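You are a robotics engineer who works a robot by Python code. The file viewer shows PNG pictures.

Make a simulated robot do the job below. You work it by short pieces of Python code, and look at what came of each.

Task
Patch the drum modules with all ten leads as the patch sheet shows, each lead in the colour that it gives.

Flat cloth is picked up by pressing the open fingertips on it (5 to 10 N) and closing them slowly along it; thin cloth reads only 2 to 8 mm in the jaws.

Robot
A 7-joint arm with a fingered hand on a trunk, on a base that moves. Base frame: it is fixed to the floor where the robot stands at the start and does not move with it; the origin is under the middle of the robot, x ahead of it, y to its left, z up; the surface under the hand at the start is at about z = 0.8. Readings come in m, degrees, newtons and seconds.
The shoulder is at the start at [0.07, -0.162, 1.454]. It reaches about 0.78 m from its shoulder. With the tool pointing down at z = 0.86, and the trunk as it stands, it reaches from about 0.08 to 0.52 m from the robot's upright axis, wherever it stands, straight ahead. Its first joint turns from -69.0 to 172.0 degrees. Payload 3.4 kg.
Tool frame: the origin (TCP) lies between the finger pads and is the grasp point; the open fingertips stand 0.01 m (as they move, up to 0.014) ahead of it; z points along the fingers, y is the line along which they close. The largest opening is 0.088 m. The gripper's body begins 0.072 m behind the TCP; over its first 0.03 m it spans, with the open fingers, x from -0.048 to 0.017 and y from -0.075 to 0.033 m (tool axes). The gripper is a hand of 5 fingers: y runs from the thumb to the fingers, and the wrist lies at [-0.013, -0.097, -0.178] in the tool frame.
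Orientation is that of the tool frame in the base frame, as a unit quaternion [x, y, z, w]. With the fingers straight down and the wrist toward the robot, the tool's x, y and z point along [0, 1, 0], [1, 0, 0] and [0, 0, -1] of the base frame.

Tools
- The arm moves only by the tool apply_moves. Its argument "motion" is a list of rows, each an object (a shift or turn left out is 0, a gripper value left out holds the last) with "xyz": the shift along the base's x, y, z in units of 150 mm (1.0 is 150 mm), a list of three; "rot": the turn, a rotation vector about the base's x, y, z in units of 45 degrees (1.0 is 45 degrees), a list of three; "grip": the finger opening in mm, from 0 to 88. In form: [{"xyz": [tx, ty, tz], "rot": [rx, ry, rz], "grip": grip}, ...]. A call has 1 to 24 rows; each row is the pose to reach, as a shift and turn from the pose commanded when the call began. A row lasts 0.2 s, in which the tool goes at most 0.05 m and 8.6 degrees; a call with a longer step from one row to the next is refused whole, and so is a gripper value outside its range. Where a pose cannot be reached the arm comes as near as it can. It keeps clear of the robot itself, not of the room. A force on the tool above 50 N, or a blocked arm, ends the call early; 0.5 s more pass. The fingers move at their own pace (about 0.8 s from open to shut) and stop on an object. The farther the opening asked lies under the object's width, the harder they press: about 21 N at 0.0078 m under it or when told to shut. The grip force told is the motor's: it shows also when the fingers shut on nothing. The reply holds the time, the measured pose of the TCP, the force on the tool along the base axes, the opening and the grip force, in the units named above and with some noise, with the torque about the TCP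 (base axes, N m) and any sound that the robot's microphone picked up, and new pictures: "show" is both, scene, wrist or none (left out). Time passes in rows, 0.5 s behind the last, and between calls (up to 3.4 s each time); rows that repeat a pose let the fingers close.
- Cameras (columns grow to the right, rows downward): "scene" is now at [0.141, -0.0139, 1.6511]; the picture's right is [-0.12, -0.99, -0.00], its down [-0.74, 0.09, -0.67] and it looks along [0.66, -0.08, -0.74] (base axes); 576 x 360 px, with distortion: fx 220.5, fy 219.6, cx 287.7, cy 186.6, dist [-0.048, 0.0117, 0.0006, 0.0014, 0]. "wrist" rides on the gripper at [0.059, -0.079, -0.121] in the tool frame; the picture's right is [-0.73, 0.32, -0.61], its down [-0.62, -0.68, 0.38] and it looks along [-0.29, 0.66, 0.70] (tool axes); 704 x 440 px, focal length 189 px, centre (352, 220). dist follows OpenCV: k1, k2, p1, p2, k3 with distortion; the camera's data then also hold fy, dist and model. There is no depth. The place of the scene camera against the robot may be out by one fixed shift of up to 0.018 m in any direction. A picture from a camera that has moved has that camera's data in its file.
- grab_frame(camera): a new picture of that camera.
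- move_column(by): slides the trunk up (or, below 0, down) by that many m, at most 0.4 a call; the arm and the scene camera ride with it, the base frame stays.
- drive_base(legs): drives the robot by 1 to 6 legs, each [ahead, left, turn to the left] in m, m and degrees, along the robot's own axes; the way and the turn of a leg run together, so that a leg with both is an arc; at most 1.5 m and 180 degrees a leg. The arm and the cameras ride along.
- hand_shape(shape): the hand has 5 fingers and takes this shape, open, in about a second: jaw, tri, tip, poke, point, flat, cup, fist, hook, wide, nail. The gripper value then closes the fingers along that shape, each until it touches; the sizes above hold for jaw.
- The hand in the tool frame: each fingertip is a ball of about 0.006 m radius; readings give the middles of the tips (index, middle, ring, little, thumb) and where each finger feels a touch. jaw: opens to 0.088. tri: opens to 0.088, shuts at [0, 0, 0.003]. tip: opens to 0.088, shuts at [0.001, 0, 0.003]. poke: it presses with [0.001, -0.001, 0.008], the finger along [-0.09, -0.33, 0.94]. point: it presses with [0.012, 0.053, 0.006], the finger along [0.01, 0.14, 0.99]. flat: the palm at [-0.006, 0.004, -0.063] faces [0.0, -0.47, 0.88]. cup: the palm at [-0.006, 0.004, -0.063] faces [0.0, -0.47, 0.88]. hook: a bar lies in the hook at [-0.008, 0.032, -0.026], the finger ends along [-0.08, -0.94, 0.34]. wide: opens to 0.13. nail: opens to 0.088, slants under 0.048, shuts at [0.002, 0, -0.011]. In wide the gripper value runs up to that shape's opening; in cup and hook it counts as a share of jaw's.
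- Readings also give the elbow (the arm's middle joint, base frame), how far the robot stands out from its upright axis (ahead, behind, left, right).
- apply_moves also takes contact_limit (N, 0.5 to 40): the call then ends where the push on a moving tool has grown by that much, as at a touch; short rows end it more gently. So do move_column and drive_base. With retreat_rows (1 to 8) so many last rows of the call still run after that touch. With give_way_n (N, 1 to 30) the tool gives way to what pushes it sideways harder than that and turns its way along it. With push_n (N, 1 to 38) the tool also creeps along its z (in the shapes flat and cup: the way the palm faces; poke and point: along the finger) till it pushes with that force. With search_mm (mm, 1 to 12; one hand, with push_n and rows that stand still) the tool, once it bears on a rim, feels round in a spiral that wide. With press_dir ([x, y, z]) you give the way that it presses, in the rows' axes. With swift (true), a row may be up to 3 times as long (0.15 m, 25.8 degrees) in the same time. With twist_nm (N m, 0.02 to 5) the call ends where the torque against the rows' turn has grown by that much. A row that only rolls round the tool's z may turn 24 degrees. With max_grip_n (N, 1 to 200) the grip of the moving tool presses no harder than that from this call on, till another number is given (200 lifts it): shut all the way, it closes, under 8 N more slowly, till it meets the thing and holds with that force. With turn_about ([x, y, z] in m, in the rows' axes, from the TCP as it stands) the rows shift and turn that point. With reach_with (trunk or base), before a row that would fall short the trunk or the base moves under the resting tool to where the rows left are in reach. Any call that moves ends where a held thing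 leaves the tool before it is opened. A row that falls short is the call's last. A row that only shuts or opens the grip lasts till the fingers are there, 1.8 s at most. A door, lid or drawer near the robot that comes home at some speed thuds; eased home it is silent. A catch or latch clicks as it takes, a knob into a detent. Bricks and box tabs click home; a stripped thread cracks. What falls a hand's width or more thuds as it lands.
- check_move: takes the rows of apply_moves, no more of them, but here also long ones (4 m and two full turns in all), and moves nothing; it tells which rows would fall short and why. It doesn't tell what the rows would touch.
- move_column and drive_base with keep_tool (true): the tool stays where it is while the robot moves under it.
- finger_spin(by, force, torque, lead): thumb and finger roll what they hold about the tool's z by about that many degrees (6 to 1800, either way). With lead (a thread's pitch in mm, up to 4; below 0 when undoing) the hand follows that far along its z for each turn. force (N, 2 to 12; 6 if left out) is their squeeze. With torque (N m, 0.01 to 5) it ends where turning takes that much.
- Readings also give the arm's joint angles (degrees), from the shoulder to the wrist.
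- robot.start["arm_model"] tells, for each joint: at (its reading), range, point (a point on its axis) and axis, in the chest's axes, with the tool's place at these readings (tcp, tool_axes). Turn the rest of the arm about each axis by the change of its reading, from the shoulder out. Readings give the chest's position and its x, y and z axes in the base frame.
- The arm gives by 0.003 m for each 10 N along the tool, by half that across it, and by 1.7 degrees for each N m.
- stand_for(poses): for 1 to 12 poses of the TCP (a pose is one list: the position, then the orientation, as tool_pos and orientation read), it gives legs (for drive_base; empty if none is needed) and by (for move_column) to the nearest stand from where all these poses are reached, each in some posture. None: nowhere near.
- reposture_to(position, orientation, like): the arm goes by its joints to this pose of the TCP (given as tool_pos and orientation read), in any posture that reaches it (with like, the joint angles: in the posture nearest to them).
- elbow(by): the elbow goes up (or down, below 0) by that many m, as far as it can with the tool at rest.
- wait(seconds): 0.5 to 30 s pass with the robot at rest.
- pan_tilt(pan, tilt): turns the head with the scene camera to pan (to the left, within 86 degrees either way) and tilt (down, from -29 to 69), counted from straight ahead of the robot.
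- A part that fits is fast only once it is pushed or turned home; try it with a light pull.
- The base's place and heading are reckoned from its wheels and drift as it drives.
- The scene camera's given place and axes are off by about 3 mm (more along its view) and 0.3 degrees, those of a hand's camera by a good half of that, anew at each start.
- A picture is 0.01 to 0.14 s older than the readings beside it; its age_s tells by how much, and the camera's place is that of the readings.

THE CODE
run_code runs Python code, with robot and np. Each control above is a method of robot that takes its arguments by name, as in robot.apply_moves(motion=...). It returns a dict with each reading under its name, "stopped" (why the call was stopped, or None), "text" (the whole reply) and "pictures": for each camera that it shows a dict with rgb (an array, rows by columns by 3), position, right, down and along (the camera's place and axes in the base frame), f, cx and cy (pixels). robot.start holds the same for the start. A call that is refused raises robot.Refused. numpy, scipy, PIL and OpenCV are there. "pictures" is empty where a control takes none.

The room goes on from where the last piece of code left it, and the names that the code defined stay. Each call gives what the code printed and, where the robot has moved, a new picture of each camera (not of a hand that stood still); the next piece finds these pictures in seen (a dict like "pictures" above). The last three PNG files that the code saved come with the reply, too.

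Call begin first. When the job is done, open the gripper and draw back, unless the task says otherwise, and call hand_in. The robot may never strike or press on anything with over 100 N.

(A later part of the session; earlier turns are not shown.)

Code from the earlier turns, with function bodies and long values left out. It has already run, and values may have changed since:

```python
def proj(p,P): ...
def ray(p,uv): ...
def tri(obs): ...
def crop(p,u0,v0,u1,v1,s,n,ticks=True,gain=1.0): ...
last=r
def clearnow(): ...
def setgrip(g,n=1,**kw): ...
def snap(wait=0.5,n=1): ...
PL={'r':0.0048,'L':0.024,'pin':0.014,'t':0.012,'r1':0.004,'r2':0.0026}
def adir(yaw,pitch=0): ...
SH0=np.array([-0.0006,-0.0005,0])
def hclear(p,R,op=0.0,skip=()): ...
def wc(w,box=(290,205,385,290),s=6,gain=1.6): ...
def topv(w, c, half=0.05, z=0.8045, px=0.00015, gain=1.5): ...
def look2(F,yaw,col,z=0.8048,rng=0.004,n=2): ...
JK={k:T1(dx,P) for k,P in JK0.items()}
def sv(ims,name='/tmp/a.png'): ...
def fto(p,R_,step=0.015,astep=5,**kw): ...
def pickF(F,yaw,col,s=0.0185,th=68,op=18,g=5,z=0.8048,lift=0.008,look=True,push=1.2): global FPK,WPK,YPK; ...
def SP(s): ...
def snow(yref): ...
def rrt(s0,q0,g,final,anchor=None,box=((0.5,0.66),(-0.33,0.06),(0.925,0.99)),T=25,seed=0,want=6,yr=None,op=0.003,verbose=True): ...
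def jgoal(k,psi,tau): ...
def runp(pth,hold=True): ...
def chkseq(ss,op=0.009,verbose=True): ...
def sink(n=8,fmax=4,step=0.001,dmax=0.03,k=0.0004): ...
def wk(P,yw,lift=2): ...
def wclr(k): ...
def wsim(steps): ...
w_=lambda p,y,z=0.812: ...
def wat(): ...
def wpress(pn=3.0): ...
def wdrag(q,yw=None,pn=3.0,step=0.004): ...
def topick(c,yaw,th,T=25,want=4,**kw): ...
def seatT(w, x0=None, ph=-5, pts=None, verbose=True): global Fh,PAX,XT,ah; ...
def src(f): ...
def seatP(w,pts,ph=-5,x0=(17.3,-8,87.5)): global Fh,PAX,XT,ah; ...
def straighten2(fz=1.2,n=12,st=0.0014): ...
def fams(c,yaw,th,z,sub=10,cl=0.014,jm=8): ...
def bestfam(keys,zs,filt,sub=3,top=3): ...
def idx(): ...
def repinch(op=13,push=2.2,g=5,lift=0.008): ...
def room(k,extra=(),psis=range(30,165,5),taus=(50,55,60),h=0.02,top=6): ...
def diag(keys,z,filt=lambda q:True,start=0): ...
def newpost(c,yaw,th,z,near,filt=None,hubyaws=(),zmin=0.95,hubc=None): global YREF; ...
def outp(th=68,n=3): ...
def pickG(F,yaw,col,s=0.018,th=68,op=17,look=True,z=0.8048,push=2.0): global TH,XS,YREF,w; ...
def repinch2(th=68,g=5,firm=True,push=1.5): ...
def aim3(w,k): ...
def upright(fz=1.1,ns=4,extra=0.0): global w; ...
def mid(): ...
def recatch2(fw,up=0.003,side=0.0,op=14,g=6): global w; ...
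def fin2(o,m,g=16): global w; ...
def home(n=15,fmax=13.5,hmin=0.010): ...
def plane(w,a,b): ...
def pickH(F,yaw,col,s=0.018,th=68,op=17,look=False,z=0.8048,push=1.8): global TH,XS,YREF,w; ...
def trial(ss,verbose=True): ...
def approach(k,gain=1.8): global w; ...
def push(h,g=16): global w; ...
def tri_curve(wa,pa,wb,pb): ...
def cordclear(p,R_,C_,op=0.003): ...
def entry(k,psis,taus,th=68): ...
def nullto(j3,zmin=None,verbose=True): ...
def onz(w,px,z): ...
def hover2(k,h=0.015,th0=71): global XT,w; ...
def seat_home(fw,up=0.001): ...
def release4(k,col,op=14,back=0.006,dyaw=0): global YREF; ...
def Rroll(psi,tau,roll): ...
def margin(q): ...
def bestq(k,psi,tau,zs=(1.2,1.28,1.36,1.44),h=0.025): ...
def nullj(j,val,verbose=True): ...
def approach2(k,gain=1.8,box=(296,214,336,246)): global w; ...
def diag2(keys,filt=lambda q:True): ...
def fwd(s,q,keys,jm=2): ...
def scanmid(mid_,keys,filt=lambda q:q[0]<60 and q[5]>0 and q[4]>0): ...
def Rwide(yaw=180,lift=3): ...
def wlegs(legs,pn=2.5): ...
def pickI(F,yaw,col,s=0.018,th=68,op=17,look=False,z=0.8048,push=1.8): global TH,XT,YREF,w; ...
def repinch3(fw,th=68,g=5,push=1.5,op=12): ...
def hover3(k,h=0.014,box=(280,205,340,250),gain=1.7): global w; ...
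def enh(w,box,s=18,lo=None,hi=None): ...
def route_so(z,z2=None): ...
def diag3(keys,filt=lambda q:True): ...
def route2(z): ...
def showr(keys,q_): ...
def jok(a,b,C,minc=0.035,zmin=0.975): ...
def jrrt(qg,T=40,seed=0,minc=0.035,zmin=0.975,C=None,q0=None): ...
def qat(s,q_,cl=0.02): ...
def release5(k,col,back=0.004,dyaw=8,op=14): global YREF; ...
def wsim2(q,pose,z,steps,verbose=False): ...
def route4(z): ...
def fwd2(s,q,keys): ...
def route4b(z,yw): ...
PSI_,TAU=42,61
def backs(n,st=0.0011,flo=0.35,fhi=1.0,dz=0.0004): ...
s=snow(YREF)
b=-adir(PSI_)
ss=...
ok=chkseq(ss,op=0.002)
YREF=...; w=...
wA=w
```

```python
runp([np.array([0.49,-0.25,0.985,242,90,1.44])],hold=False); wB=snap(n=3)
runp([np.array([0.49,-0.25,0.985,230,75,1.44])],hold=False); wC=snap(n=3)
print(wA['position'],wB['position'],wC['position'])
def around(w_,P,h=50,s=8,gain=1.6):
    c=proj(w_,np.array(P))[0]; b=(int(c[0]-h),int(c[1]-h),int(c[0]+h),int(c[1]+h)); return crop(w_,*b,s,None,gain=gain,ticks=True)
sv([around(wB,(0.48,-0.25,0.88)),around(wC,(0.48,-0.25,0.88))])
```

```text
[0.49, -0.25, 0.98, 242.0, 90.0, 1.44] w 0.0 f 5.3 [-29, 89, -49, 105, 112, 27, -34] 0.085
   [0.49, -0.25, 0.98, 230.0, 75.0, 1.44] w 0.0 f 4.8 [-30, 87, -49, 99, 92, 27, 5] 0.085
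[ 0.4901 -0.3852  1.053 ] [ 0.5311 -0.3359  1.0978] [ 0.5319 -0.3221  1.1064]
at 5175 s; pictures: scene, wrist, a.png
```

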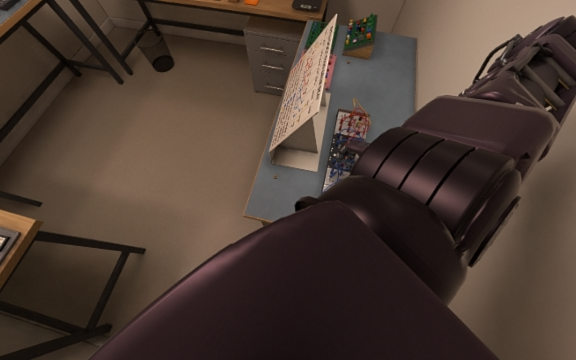

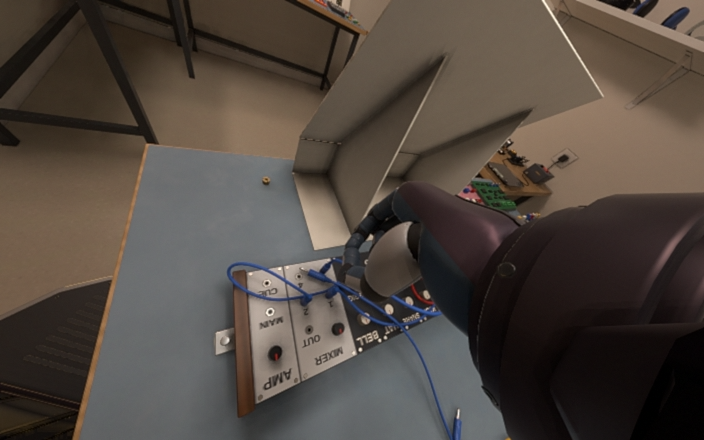

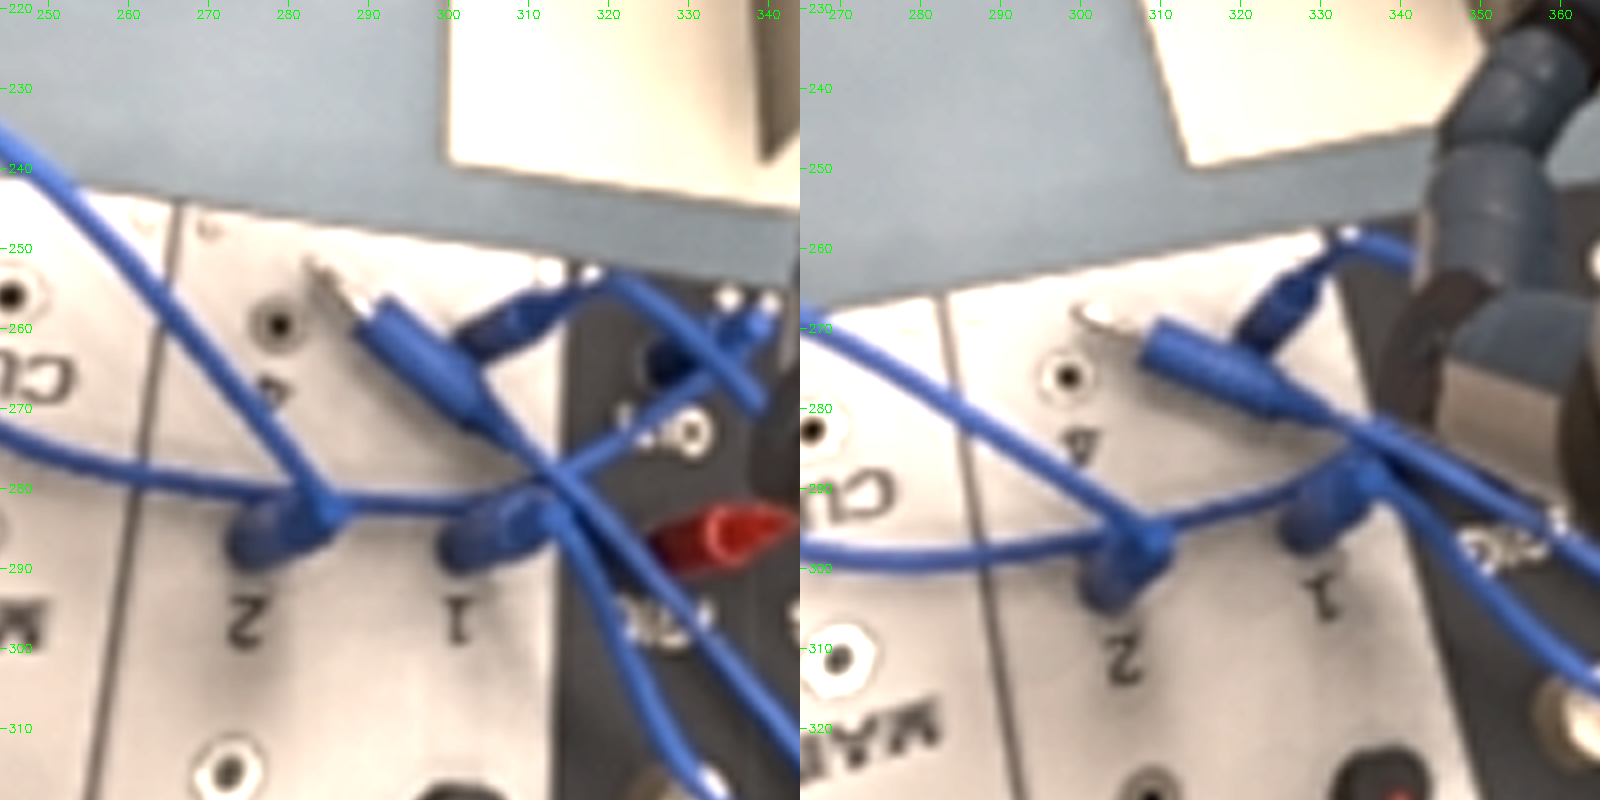

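```python
obs={'tip':[(wA,(247.0,230.0)),(wB,(282.8,251.2)),(wC,(299.5,267.5))],
'front':[(wA,(254.6,239.3)),(wB,(290.3,258.6)),(wC,(308.6,271.5))],
'rear':[(wA,(265.5,253.8)),(wB,(302.2,269.3)),(wC,(323.5,277.8))],
'root':[(wA,(270.5,260.8)),(wB,(308.3,275.0)),(wC,(330.5,281.0))],
'M4':[(wA,(240.8,238.2)),(wB,(279,259.6)),(wC,(298.6,276.0))]}
X={}
for k,o in obs.items():
    X[k],e=tri(o); print(k,np.round(X[k],4),e)
print(JK['M4'],SH0,PL)
d=X['tip']-X['root']; print(np.linalg.norm(d),np.degrees(np.arctan2(d[1],d[0]))%360,np.degrees(np.arcsin(d[2]/np.linalg.norm(d))))
print({k:np.round(v[:2],3).tolist() for k,v in JK.items()})
```

```text
tip [ 0.451  -0.2571  0.847 ] [array([ 0.8, -0.5]), array([-1. ,  0.8]), array([ 0.4, -0.3])]
front [ 0.4596 -0.2462  0.8486] [array([ 0.4, -0.2]), array([-0.8,  0.3]), array([ 0.5, -0.2])]
rear [ 0.4732 -0.229   0.8516] [array([ 0.4, -0.4]), array([-0.5,  0.4]), array([ 0.2, -0. ])]
root [ 0.4802 -0.2208  0.8535] [array([ 0.5, -0.4]), array([-0.6,  0.2]), array([0.3, 0.2])]
M4 [ 0.4616 -0.2596  0.8439] [array([ 0.5, -0.3]), array([-0.9,  0.4]), array([ 0.4, -0.3])]
[ 0.4628 -0.2603  0.8455] [-0.0006 -0.0005  0.    ] {'r': 0.0048, 'L': 0.024, 'pin': 0.014, 't': 0.012, 'r1': 0.004, 'r2': 0.0026}
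0.04704607150761443 231.20923404345643 -7.863108057475354
{'CLK': [0.495, 0.048], 'HALF': [0.461, 0.048], 'IN': [0.527, 0.009], 'A': [0.495, 0.009], 'C': [0.461, 0.008], 'B': [0.496, -0.026], 'D': [0.462, -0.026], 'KT': [0.496, -0.064], 'KO': [0.462, -0.064], 'ST': [0.496, -0.105], 'SO': [0.462, -0.106], 'HT': [0.496, -0.146], 'HO': [0.462, -0.147], 'BT': [0.497, -0.188], 'BO': [0.462, -0.188], 'M1': [0.497, -0.226], 'M3': [0.463, -0.226], 'M2': [0.497, -0.26], 'M4': [0.463, -0.26], 'MO': [0.529, -0.26], 'MAIN': [0.497, -0.3], 'CUE': [0.463, -0.3]}
at 5175 s; pictures: none, as the robot has not moved
```

```python
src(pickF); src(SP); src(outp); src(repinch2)
Fp=X['front']+np.array([0.0006,-0.0007,0.0016]); hd=231.2
for s_ in (-0.004,0.0,0.004,0.008,0.012):
    row=[]
    for th in (60,66,75,90,105):
        P_=Fp-adir(hd)*s_; P_[2]=0.8453+0.0075
        p_,R_=SP(np.r_[P_,hd,th,1.44]); row.append((th,hclear(p_,R_,0.008)))
    print(s_,[(t,round(h[0]*1000,1),h[1]) for t,h in row])
```

```text
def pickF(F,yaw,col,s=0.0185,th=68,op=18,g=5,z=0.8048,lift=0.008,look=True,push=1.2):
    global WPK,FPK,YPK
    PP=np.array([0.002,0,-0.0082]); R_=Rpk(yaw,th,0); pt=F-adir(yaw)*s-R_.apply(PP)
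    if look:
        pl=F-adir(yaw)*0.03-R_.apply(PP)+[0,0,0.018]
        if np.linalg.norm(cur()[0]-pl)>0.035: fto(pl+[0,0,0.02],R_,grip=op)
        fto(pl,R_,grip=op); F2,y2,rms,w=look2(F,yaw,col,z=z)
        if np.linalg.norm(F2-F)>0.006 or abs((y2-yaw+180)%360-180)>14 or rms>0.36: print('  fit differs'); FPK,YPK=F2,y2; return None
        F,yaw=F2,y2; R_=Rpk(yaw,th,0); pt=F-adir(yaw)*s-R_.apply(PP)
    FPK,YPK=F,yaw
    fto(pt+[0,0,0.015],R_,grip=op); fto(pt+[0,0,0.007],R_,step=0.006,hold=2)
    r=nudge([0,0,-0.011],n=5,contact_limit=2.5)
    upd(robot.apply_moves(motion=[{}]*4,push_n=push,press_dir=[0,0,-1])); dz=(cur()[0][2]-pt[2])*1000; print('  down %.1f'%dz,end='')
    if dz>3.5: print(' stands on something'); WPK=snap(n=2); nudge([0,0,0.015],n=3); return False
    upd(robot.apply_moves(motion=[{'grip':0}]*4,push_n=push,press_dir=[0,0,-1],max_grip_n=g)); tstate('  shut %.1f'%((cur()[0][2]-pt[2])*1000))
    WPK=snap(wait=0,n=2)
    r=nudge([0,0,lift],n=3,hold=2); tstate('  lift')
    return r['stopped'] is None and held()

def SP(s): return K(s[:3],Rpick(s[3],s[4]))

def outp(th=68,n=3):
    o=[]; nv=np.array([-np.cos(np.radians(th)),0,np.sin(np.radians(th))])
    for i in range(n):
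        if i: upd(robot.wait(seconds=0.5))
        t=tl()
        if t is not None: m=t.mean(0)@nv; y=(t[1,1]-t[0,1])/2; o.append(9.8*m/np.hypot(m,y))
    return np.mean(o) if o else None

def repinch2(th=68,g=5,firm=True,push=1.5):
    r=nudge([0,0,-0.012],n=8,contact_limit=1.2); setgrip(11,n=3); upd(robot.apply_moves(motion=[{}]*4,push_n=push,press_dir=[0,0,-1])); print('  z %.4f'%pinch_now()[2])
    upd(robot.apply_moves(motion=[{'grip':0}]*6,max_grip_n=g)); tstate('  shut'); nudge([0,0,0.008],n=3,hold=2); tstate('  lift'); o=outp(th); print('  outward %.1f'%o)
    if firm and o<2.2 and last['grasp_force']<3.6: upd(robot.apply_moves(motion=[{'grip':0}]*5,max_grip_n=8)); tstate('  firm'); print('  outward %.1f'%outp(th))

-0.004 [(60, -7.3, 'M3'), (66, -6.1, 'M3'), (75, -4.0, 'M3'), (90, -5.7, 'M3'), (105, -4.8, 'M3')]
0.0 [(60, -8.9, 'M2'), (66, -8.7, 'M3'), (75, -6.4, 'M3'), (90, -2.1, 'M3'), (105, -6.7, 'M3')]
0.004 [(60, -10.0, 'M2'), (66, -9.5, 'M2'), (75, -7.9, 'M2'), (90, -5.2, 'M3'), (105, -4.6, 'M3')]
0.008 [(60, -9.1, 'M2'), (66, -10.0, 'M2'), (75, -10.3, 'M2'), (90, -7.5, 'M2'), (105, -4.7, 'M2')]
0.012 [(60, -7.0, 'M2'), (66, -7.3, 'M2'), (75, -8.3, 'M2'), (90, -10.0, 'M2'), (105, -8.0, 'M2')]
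at 5175 s; pictures: none, as the robot has not moved
```

```python
sv([crop(wC,320,270,480,440,5,None,gain=1.7,ticks=True),crop(wA,240,240,400,440,5,None,gain=1.7,ticks=True)])
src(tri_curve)
```

```text
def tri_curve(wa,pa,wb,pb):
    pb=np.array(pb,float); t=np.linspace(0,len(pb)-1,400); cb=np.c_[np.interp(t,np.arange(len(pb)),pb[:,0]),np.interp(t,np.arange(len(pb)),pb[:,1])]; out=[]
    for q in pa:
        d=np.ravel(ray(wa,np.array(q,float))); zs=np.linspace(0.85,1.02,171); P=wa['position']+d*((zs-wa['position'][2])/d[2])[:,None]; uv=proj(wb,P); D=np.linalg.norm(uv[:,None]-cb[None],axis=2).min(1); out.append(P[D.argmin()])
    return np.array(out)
at 5175 s; pictures: a.png
```

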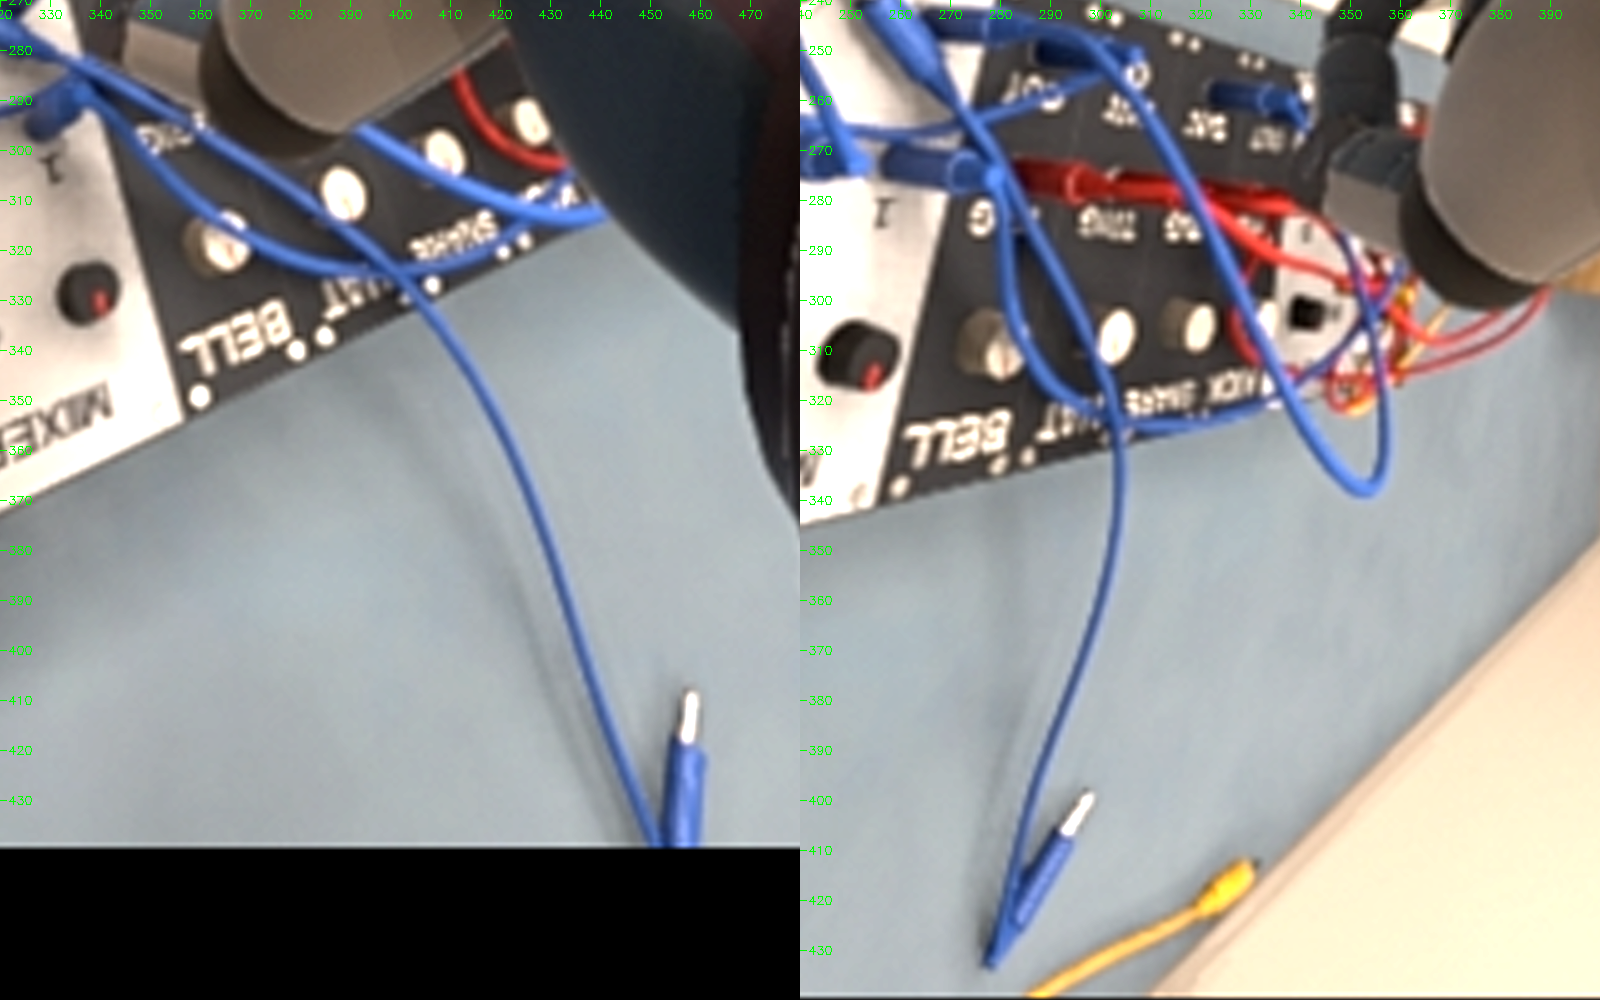

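```python
pa=[(276,268),(283,279),(290,291),(297,305),(302,320),(303.6,335),(303,350),(299,367),(293,383),(287,399),(283,414),(280,427)]
pb=[(335,283),(350,291),(365,300),(380,310),(395,321),(407,333),(417,349),(425,368),(432,390),(440,413),(447,430),(452,440),(456,452)]
def tri_curve2(wa,pa,wb,pb,z0=0.80,z1=1.0):
    pb=np.array(pb,float); t=np.linspace(0,len(pb)-1,600); cb=np.c_[np.interp(t,np.arange(len(pb)),pb[:,0]),np.interp(t,np.arange(len(pb)),pb[:,1])]; out=[]
    for q in pa:
        d=np.ravel(ray(wa,np.array(q,float))); zs=np.linspace(z0,z1,201); P=wa['position']+d*((zs-wa['position'][2])/d[2])[:,None]; uv=proj(wb,P); D=np.linalg.norm(uv[:,None]-cb[None],axis=2).min(1); out.append(P[D.argmin()])
    return np.array(out)
print(np.round(tri_curve2(wA,pa,wC,pb),3))
print(tri([(wA,(298,398.5)),(wC,(458.6,408))]),tri([(wA,(293,406.5)),(wC,(457.5,418.5))]))
t=np.array([0.62,-0.20,0.985,230,80,1.44])
if trial([t]):
    runp([t],hold=False); wD=snap(n=3); sv([topv(wD,(0.64,-0.16),half=0.16,z=0.8045,px=0.00035,gain=1.6)])
```

```text
[[ 0.488 -0.209  0.852]
 [ 0.501 -0.196  0.855]
 [ 0.515 -0.183  0.859]
 [ 0.532 -0.168  0.862]
 [ 0.555 -0.142  0.854]
 [ 0.578 -0.125  0.849]
 [ 0.6   -0.119  0.848]
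 [ 0.624 -0.114  0.842]
 [ 0.649 -0.108  0.832]
 [ 0.676 -0.101  0.82 ]
 [ 0.699 -0.095  0.813]
 [ 0.72  -0.089  0.807]]
(array([ 0.6977, -0.0528,  0.8049]), [array([ 0.2, -0.4]), array([0. , 0.5])]) (array([ 0.7056, -0.0624,  0.8044]), [array([ 0.1, -0.3]), array([0. , 0.3])])
    [0.62, -0.2, 0.985, 230.0, 80.0, 1.44] m 30 arm 27 hand 24 wall [-36, 86, -56, 75, 67, 44, 34]
   [0.62, -0.2, 0.98, 230.0, 80.0, 1.44] w 0.0 f 4.8 [-37, 87, -56, 76, 69, 44, 32] 0.026
at 5177 s; pictures: scene, wrist, a.png
```

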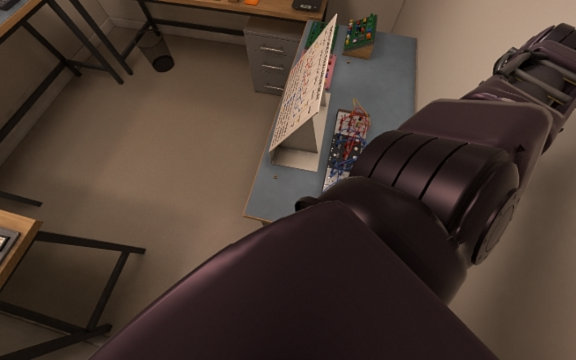

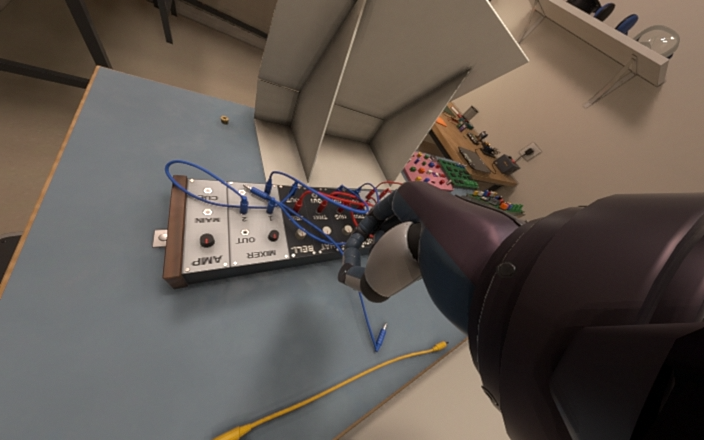

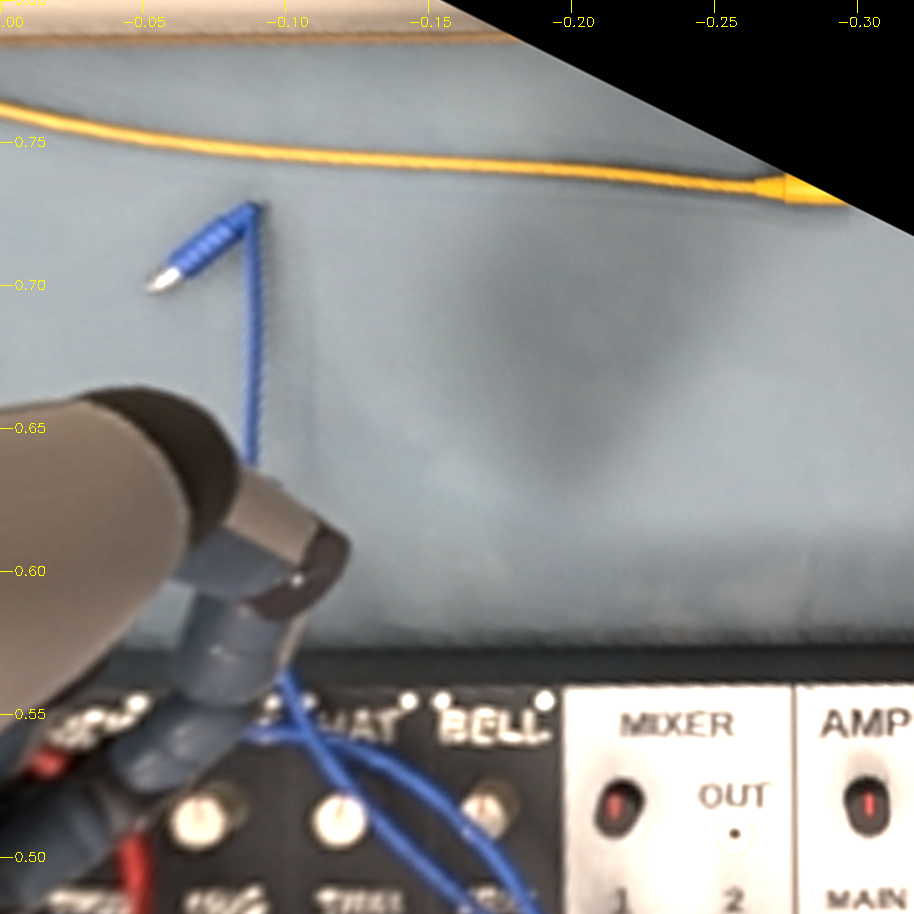

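```python
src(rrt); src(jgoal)
for ss in ([[0.62,-0.10,1.02,200,80,1.44]],[[0.62,-0.10,1.02,200,80,1.44],[0.66,-0.09,1.0,160,80,1.44],[0.68,-0.08,0.98,130,75,1.44],[0.68,-0.08,0.98,130,75,1.33],[0.717,-0.076,0.85,130,70,1.33],[0.717,-0.076,0.807,130,70,1.33]]):
    print(trial(ss))
```

```text
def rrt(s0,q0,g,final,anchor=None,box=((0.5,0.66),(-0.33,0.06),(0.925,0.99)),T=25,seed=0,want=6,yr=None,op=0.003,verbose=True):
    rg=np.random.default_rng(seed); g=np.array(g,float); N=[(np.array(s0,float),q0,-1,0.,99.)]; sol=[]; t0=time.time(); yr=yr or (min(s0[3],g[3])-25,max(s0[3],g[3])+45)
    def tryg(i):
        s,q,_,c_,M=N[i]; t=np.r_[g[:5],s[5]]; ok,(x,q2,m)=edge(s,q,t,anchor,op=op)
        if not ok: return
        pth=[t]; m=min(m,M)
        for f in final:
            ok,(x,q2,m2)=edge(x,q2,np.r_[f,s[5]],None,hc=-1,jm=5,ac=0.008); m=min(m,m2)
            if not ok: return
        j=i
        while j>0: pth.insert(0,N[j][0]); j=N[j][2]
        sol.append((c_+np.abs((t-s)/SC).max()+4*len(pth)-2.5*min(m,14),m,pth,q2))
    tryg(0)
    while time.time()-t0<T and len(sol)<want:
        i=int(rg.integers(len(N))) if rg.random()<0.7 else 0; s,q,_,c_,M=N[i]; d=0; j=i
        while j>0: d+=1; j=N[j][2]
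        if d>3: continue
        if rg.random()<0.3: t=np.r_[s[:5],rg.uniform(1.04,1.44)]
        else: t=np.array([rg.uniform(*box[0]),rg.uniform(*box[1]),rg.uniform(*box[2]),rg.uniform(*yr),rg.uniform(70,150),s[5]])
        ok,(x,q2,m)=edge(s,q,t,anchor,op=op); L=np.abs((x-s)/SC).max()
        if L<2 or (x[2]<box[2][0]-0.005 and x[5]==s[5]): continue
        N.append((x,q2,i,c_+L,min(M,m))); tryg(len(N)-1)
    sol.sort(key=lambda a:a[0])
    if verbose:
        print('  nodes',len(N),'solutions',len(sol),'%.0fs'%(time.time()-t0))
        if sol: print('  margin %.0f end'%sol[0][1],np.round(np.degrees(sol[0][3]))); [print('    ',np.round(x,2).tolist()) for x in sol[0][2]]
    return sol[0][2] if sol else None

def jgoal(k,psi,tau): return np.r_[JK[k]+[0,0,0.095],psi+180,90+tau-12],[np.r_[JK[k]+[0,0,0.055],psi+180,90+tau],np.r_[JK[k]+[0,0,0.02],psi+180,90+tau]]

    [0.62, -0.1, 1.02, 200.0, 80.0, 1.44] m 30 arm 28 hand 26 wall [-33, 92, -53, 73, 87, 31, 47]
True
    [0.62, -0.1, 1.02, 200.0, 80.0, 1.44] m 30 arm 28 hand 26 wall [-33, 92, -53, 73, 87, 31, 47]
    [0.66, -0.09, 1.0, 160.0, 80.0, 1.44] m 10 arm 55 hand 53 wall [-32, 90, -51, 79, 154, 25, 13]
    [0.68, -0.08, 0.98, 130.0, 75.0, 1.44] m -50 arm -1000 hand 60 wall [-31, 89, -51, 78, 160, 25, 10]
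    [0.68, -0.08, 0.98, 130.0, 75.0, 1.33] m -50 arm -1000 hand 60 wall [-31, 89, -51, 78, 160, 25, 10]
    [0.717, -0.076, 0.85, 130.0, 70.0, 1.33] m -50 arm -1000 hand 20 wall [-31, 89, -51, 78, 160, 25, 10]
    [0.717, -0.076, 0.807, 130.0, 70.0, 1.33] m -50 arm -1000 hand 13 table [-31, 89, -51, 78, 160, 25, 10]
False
at 5177 s; pictures: none, as the robot has not moved
```

```python
runp([np.array([0.62,-0.10,1.02,200,80,1.44])],hold=False); wE=snap(n=3)
runp([np.array([0.60,-0.02,1.02,200,80,1.44])],hold=False) if trial([[0.60,-0.02,1.02,200,80,1.44]]) else None
wF=snap(n=3)
sv([around(wE,(0.53,-0.14,0.9),h=90,s=5),around(wF,(0.53,-0.14,0.9),h=90,s=5)])
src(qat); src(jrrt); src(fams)
```

```text
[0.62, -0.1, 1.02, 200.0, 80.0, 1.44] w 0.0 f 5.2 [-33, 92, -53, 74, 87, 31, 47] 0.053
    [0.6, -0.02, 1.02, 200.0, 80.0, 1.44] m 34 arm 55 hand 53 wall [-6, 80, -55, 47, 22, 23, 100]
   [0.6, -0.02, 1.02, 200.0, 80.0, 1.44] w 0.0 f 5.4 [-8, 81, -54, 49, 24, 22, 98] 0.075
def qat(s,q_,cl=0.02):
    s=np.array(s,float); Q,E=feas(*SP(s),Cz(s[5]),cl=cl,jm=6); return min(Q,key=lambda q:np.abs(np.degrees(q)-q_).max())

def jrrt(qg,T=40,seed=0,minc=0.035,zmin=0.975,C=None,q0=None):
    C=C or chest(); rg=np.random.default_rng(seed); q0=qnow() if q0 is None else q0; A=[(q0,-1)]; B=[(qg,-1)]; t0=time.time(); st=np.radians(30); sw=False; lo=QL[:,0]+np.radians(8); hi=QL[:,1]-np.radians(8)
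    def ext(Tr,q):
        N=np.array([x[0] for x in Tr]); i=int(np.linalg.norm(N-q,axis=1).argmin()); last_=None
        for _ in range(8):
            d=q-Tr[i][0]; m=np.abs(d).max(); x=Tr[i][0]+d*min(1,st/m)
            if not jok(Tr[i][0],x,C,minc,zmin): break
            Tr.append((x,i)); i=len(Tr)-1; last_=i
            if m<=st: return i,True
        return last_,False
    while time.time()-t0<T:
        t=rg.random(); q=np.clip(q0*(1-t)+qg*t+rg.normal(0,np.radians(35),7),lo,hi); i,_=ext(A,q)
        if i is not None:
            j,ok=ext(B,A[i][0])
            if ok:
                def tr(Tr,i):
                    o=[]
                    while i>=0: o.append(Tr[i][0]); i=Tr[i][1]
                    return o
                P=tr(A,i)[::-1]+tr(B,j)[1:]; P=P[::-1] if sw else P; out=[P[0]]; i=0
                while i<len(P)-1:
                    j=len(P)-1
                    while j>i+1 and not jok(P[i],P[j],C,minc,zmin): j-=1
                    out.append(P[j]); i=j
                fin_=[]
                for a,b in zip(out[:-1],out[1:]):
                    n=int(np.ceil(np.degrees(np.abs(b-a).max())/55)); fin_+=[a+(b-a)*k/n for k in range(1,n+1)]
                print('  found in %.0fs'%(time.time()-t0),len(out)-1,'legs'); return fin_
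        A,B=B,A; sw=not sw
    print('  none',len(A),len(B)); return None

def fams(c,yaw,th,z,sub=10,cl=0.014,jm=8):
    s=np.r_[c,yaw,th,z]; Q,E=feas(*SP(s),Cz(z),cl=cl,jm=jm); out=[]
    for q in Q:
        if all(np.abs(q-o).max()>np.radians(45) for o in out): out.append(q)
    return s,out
at 5182 s; pictures: scene, wrist, a.png
```

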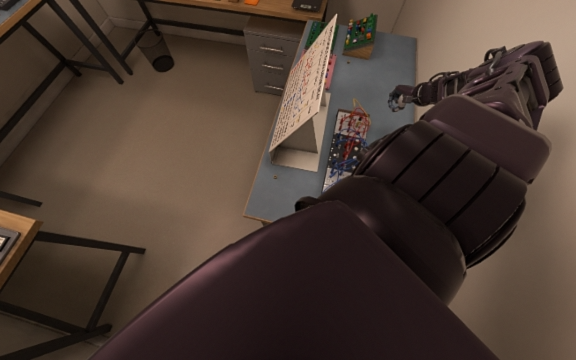

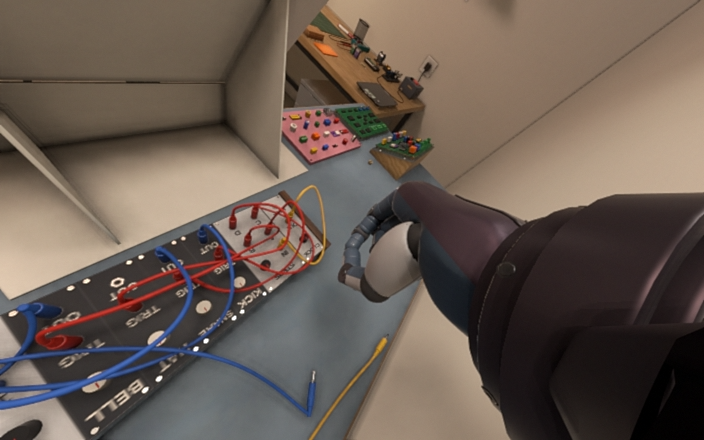

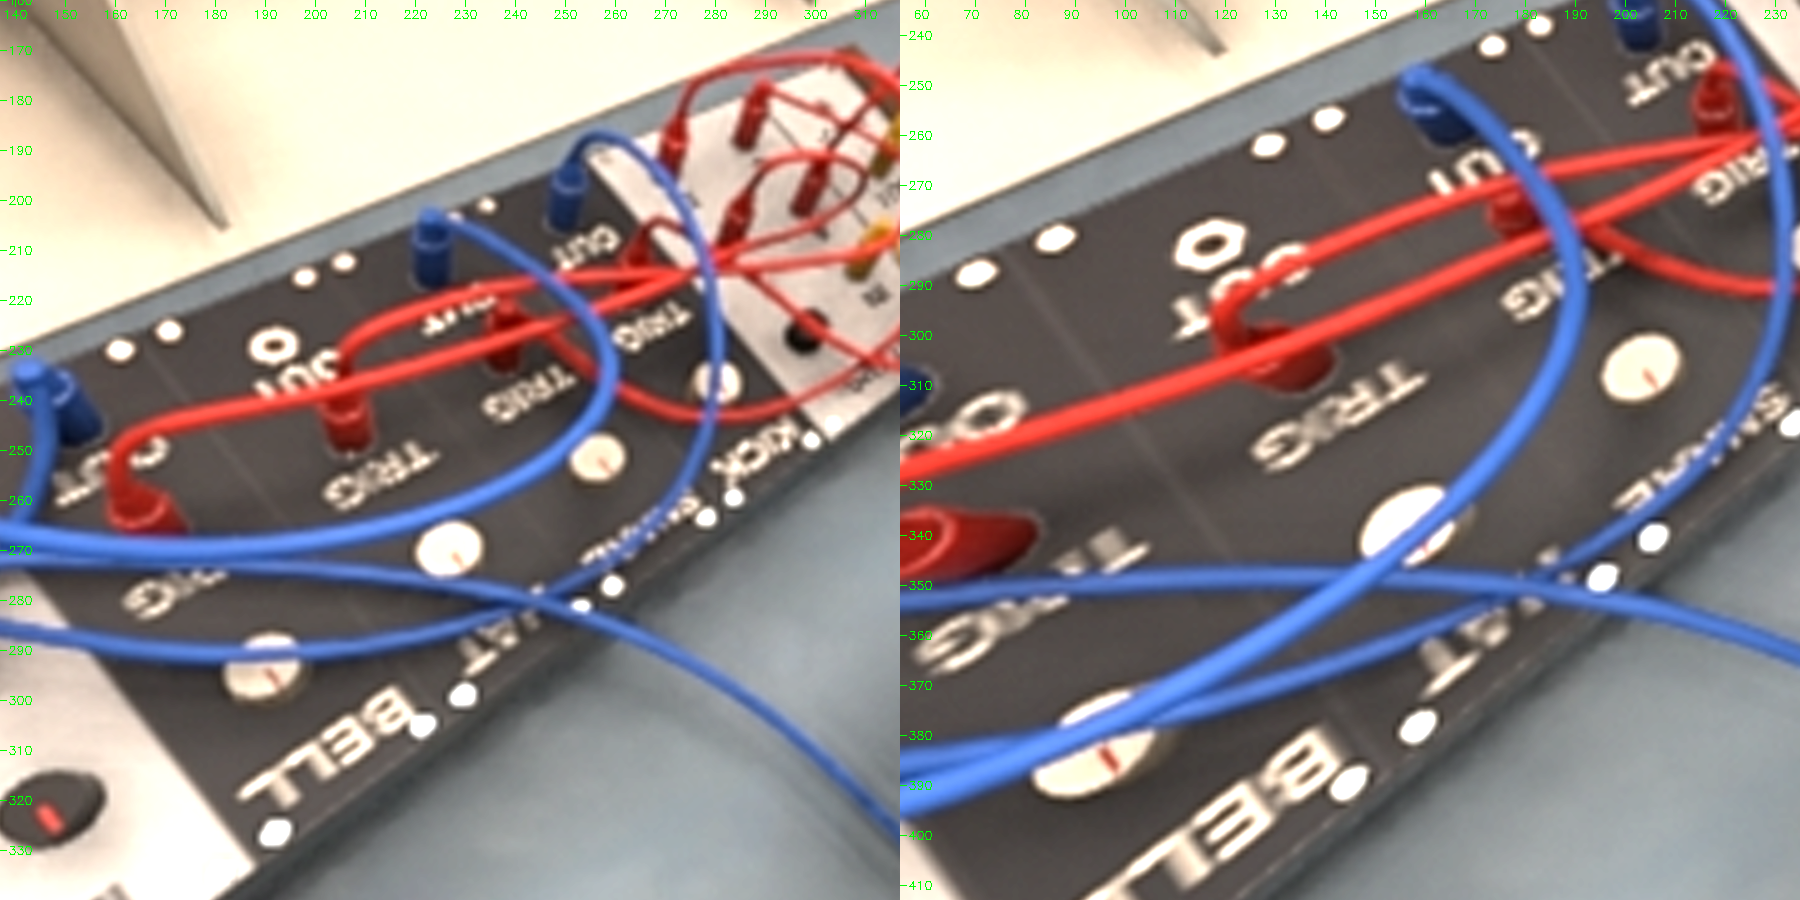

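```python
Ff=np.array([0.7056,-0.0624,0.8048]); hd=130
Pk=Ff-adir(hd)*0.0175; Pk[2]=0.807
print(trial([[0.66,-0.04,1.0,160,80,1.44],[0.68,-0.06,0.98,130,75,1.44]]))
for z in (1.15,1.25,1.33):
    for th in (68,85):
        s_,F_=fams(Pk,hd,th,z); print(z,th,[np.round(np.degrees(q)).astype(int).tolist() for q in F_])
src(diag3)
```

```text
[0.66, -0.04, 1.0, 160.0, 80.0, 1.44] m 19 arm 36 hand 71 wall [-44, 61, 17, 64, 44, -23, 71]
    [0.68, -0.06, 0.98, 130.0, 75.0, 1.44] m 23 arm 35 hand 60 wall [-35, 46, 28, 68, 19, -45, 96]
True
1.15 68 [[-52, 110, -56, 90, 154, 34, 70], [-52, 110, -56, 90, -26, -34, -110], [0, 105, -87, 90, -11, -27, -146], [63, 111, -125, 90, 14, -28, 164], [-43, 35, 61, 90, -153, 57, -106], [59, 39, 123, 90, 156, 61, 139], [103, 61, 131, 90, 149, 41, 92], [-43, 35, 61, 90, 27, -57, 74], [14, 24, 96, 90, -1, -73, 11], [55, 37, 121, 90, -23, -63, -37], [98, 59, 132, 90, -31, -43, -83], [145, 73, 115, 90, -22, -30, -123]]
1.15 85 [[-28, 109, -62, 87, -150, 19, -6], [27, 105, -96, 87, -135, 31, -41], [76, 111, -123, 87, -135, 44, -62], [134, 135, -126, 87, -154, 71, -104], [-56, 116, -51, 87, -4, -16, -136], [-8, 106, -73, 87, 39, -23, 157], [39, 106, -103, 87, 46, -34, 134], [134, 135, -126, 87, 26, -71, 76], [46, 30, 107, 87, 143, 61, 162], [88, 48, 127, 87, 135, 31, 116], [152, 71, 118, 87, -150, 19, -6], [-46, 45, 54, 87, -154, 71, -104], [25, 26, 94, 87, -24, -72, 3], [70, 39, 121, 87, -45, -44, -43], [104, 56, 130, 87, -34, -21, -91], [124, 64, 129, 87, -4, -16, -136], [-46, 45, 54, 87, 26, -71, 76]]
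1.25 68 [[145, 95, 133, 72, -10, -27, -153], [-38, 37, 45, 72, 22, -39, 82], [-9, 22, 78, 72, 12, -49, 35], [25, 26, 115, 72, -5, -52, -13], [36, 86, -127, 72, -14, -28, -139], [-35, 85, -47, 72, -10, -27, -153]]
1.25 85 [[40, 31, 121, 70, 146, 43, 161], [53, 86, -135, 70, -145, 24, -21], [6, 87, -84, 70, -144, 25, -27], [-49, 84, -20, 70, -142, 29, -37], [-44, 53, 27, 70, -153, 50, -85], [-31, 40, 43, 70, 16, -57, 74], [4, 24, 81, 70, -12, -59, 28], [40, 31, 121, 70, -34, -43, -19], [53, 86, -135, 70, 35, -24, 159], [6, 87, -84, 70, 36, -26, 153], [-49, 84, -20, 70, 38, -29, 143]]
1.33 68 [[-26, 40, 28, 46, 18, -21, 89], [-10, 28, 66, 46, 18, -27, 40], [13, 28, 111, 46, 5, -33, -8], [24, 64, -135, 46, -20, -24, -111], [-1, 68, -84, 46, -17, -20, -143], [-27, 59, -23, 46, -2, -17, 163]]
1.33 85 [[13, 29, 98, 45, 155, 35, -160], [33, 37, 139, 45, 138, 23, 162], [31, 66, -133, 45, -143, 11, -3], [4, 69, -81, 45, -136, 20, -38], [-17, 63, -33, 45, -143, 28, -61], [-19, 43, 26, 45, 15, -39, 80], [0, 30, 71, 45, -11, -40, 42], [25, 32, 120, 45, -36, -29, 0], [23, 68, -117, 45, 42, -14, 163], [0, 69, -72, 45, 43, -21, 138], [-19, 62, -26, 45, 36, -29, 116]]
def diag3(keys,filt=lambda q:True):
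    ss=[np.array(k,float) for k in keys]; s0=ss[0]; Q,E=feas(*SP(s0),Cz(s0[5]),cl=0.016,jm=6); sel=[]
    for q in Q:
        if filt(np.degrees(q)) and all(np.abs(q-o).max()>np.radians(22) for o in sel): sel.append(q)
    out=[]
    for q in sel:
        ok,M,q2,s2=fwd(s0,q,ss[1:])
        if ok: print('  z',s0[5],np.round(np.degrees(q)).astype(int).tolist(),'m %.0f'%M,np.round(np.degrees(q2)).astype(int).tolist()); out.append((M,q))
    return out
at 5182 s; pictures: none, as the robot has not moved
```

```python
seq1=[[0.66,-0.04,1.0,160,80,1.44],[0.68,-0.06,0.99,130,75,1.44],[0.68,-0.06,0.99,130,75,1.30],[Pk[0],Pk[1],0.86,130,72,1.30],[Pk[0],Pk[1],0.807,130,72,1.30]]
seq2=[[Pk[0],Pk[1],0.86,130,72,1.30],[0.71,-0.03,0.93,120,72,1.30],[0.70,0.02,1.0,115,72,1.30],[0.70,0.02,1.0,115,72,1.44],[0.69,0.03,1.10,115,72,1.44],[0.66,-0.10,1.14,115,72,1.44],[0.63,-0.26,1.15,115,72,1.44],[0.63,-0.24,1.08,115,72,1.44],[0.645,-0.14,0.97,115,72,1.44],[0.645,-0.14,0.97,115,72,1.32],[0.655,-0.06,0.86,105,72,1.32],[0.655,-0.06,0.807,105,72,1.32]]
print(trial(seq1+seq2))
```

```text
[0.66, -0.04, 1.0, 160.0, 80.0, 1.44] m 19 arm 36 hand 71 wall [-44, 61, 17, 64, 44, -23, 71]
    [0.68, -0.06, 0.99, 130.0, 75.0, 1.44] m 23 arm 34 hand 60 wall [-37, 47, 30, 71, 20, -46, 97]
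    [0.68, -0.06, 0.99, 130.0, 75.0, 1.3] m 12 arm 1 hand 60 wall [-54, 49, 56, 94, 31, -66, 90]
    [0.717, -0.076, 0.86, 130.0, 72.0, 1.3] m 13 arm 3 hand 21 wall [-40, 40, 42, 72, 22, -43, 86]
    [0.717, -0.076, 0.807, 130.0, 72.0, 1.3] m 28 arm 19 hand 14 table [-30, 39, 35, 58, 18, -33, 84]
    [0.717, -0.076, 0.86, 130.0, 72.0, 1.3] m 26 arm 19 hand 21 wall [-40, 40, 42, 72, 22, -43, 86]
    [0.71, -0.03, 0.93, 120.0, 72.0, 1.3] m 21 arm 20 hand 23 wall [-37, 48, 46, 75, 22, -60, 92]
    [0.7, 0.02, 1.0, 115.0, 72.0, 1.3] m 13 arm 29 hand 36 wall [-34, 60, 46, 69, 28, -68, 93]
    [0.7, 0.02, 1.0, 115.0, 72.0, 1.44] m 16 arm 38 hand 47 wall [-6, 54, 19, 36, 20, -43, 94]
    [0.69, 0.03, 1.1, 115.0, 72.0, 1.44] m 19 arm 39 hand 48 wall [-25, 61, 34, 61, 27, -62, 96]
    [0.66, -0.1, 1.14, 115.0, 72.0, 1.44] m -50 arm -1000 hand 59 wall [-54, 47, 53, 105, 25, -81, 110]
    [0.63, -0.26, 1.15, 115.0, 72.0, 1.44] m -50 arm -1000 hand 89 wall [-54, 47, 53, 105, 25, -81, 110]
    [0.63, -0.24, 1.08, 115.0, 72.0, 1.44] m -50 arm -1000 hand 117 wall [-54, 47, 53, 105, 25, -81, 110]
    [0.645, -0.14, 0.97, 115.0, 72.0, 1.44] m -50 arm -1000 hand 102 wall [-39, 35, 28, 90, 3, -65, 120]
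    [0.645, -0.14, 0.97, 115.0, 72.0, 1.32] m 0 arm 0 hand 102 wall [-53, 39, 44, 112, 16, -81, 116]
    [0.655, -0.06, 0.86, 105.0, 72.0, 1.32] m 1 arm 5 hand 49 case [-25, 48, 19, 70, 13, -66, 125]
    [0.655, -0.06, 0.807, 105.0, 72.0, 1.32] m 17 arm 79 hand 14 table [-14, 45, 12, 54, 8, -55, 125]
False
at 5182 s; pictures: none, as the robot has not moved
```

```python
seq1=[[0.66,-0.04,1.0,160,80,1.44],[0.69,-0.06,0.97,135,75,1.44],[0.70,-0.07,0.92,130,72,1.40],[0.70,-0.07,0.92,130,72,1.34],[Pk[0],Pk[1],0.86,130,72,1.34],[Pk[0],Pk[1],0.86,130,72,1.31],[Pk[0],Pk[1],0.807,130,72,1.31]]
seq1[2][5]=1.44; seq1[2][2]=0.945; seq1[3][2]=0.945; seq1[3][5]=1.37; seq1[4][5]=1.37; seq1[4][2]=0.875; seq1[5][2]=0.875
ok=trial(seq1); print(ok)
if ok:
    runp([np.array(x,float) for x in seq1[:-1]],hold=False)
    setgrip(19); F,y_,rms,w=look2(Ff,130,'b',rng=0.008); sv([IML,topv(w,(0.70,-0.08),half=0.06)])
```

```text
[0.66, -0.04, 1.0, 160.0, 80.0, 1.44] m 19 arm 36 hand 71 wall [-44, 61, 17, 64, 44, -23, 71]
    [0.69, -0.06, 0.97, 135.0, 75.0, 1.44] m 23 arm 36 hand 47 wall [-35, 47, 27, 64, 22, -37, 91]
    [0.7, -0.07, 0.945, 130.0, 72.0, 1.44] m 32 arm 36 hand 38 wall [-31, 43, 28, 59, 17, -34, 94]
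    [0.7, -0.07, 0.945, 130.0, 72.0, 1.37] m 21 arm 20 hand 38 wall [-45, 45, 37, 77, 22, -45, 96]
    [0.717, -0.076, 0.875, 130.0, 72.0, 1.37] m 22 arm 19 hand 21 wall [-33, 43, 28, 57, 19, -31, 94]
    [0.717, -0.076, 0.875, 130.0, 72.0, 1.31] m 20 arm 18 hand 21 wall [-46, 45, 37, 74, 23, -41, 96]
    [0.717, -0.076, 0.807, 130.0, 72.0, 1.31] m 22 arm 19 hand 14 table [-31, 43, 27, 54, 18, -29, 94]
True
   [0.66, -0.04, 1.0, 160.0, 80.0, 1.44] w 0.0 f 5.2 [-45, 60, 19, 65, 45, -24, 68] 0.034
   [0.69, -0.06, 0.97, 135.0, 75.0, 1.44] w 0.0 f 4.8 [-34, 45, 29, 65, 21, -38, 89] 0.049
   [0.7, -0.07, 0.94, 130.0, 72.0, 1.44] w 0.0 f 5.1 [-30, 41, 30, 60, 16, -34, 92] 0.035
   [0.7, -0.07, 0.94, 130.0, 72.0, 1.37] w 0.0 f 5.1 [-44, 44, 39, 77, 22, -45, 94] 0.024
   [0.72, -0.08, 0.88, 130.0, 72.0, 1.37] w 0.0 f 5.1 [-32, 41, 31, 58, 18, -32, 90] 0.020
   [0.72, -0.08, 0.88, 130.0, 72.0, 1.31] w 0.0 f 4.9 [-45, 43, 38, 74, 23, -42, 93] 0.019
  plug [ 0.7065 -0.0633  0.8048] yaw 134.5 rms 0.20 | edge [-0.3  1.3] -5.2
at 5194 s; pictures: scene, wrist, a.png
```

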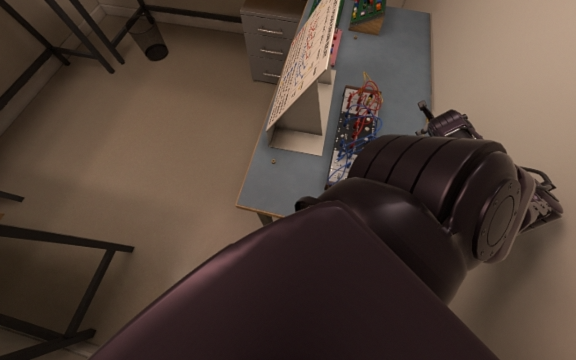

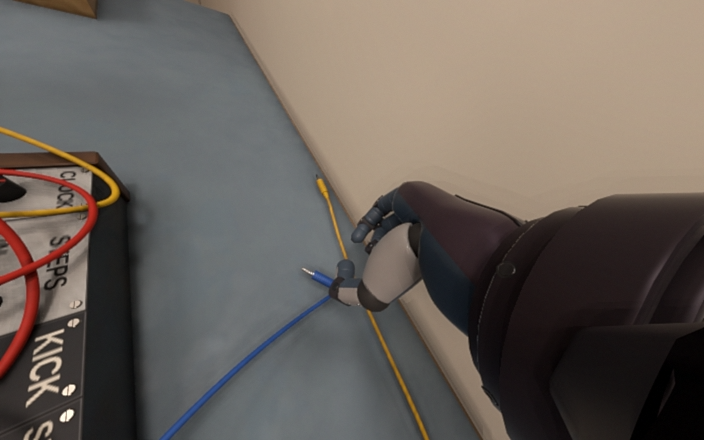

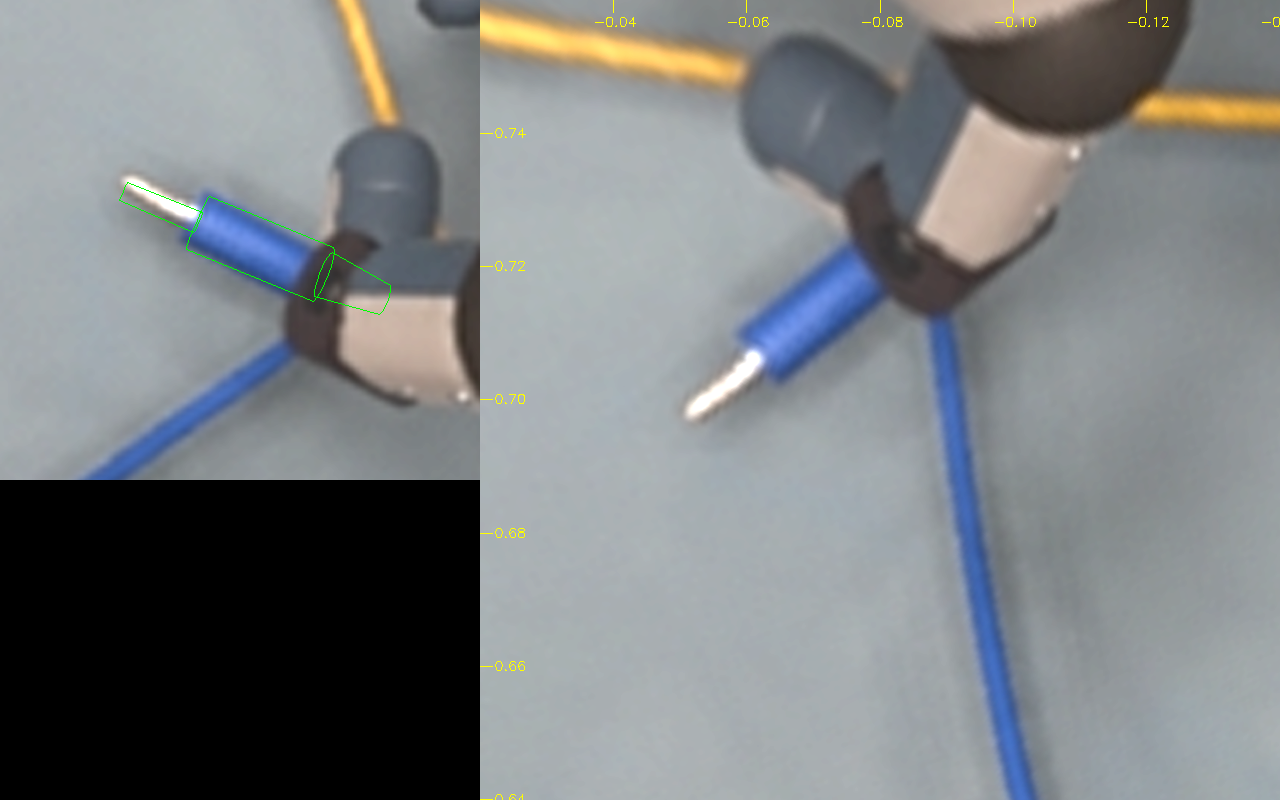

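```python
Ff=np.array([0.7062,-0.0621,0.8048])
ok=pickF(Ff,130,'b',s=0.0125,th=72,op=17,look=False,push=2.4); YREF=130
print(ok,'outward',outp(72)); w=snap(n=2); sv([wc(w)]); print(last['joint angles'],clearnow())
```

```text
down -1.0  shut -1.0 w 5.3 f 2.5 Fz 1.8 sep 18.0 I[  3.6   5.8 -10.3] T[  1.6 -11.9 -12.6] t0[-1.6 -2.3 -0.1] t4[1.  4.4 2.6]
  lift w 4.7 f 3.0 Fz 0.3 sep 18.0 I[  3.6   5.8 -10.3] T[  1.6 -11.9 -12.6] t0[-1.6 -3.2  0.2] t4[1.6 4.7 3. ]
True outward 3.750359641412287
[-31.0, 41.3, 30.6, 57.6, 17.1, -32.5, 90.7] 0.022715548551703456
at 5204 s; pictures: scene, wrist, a.png
```

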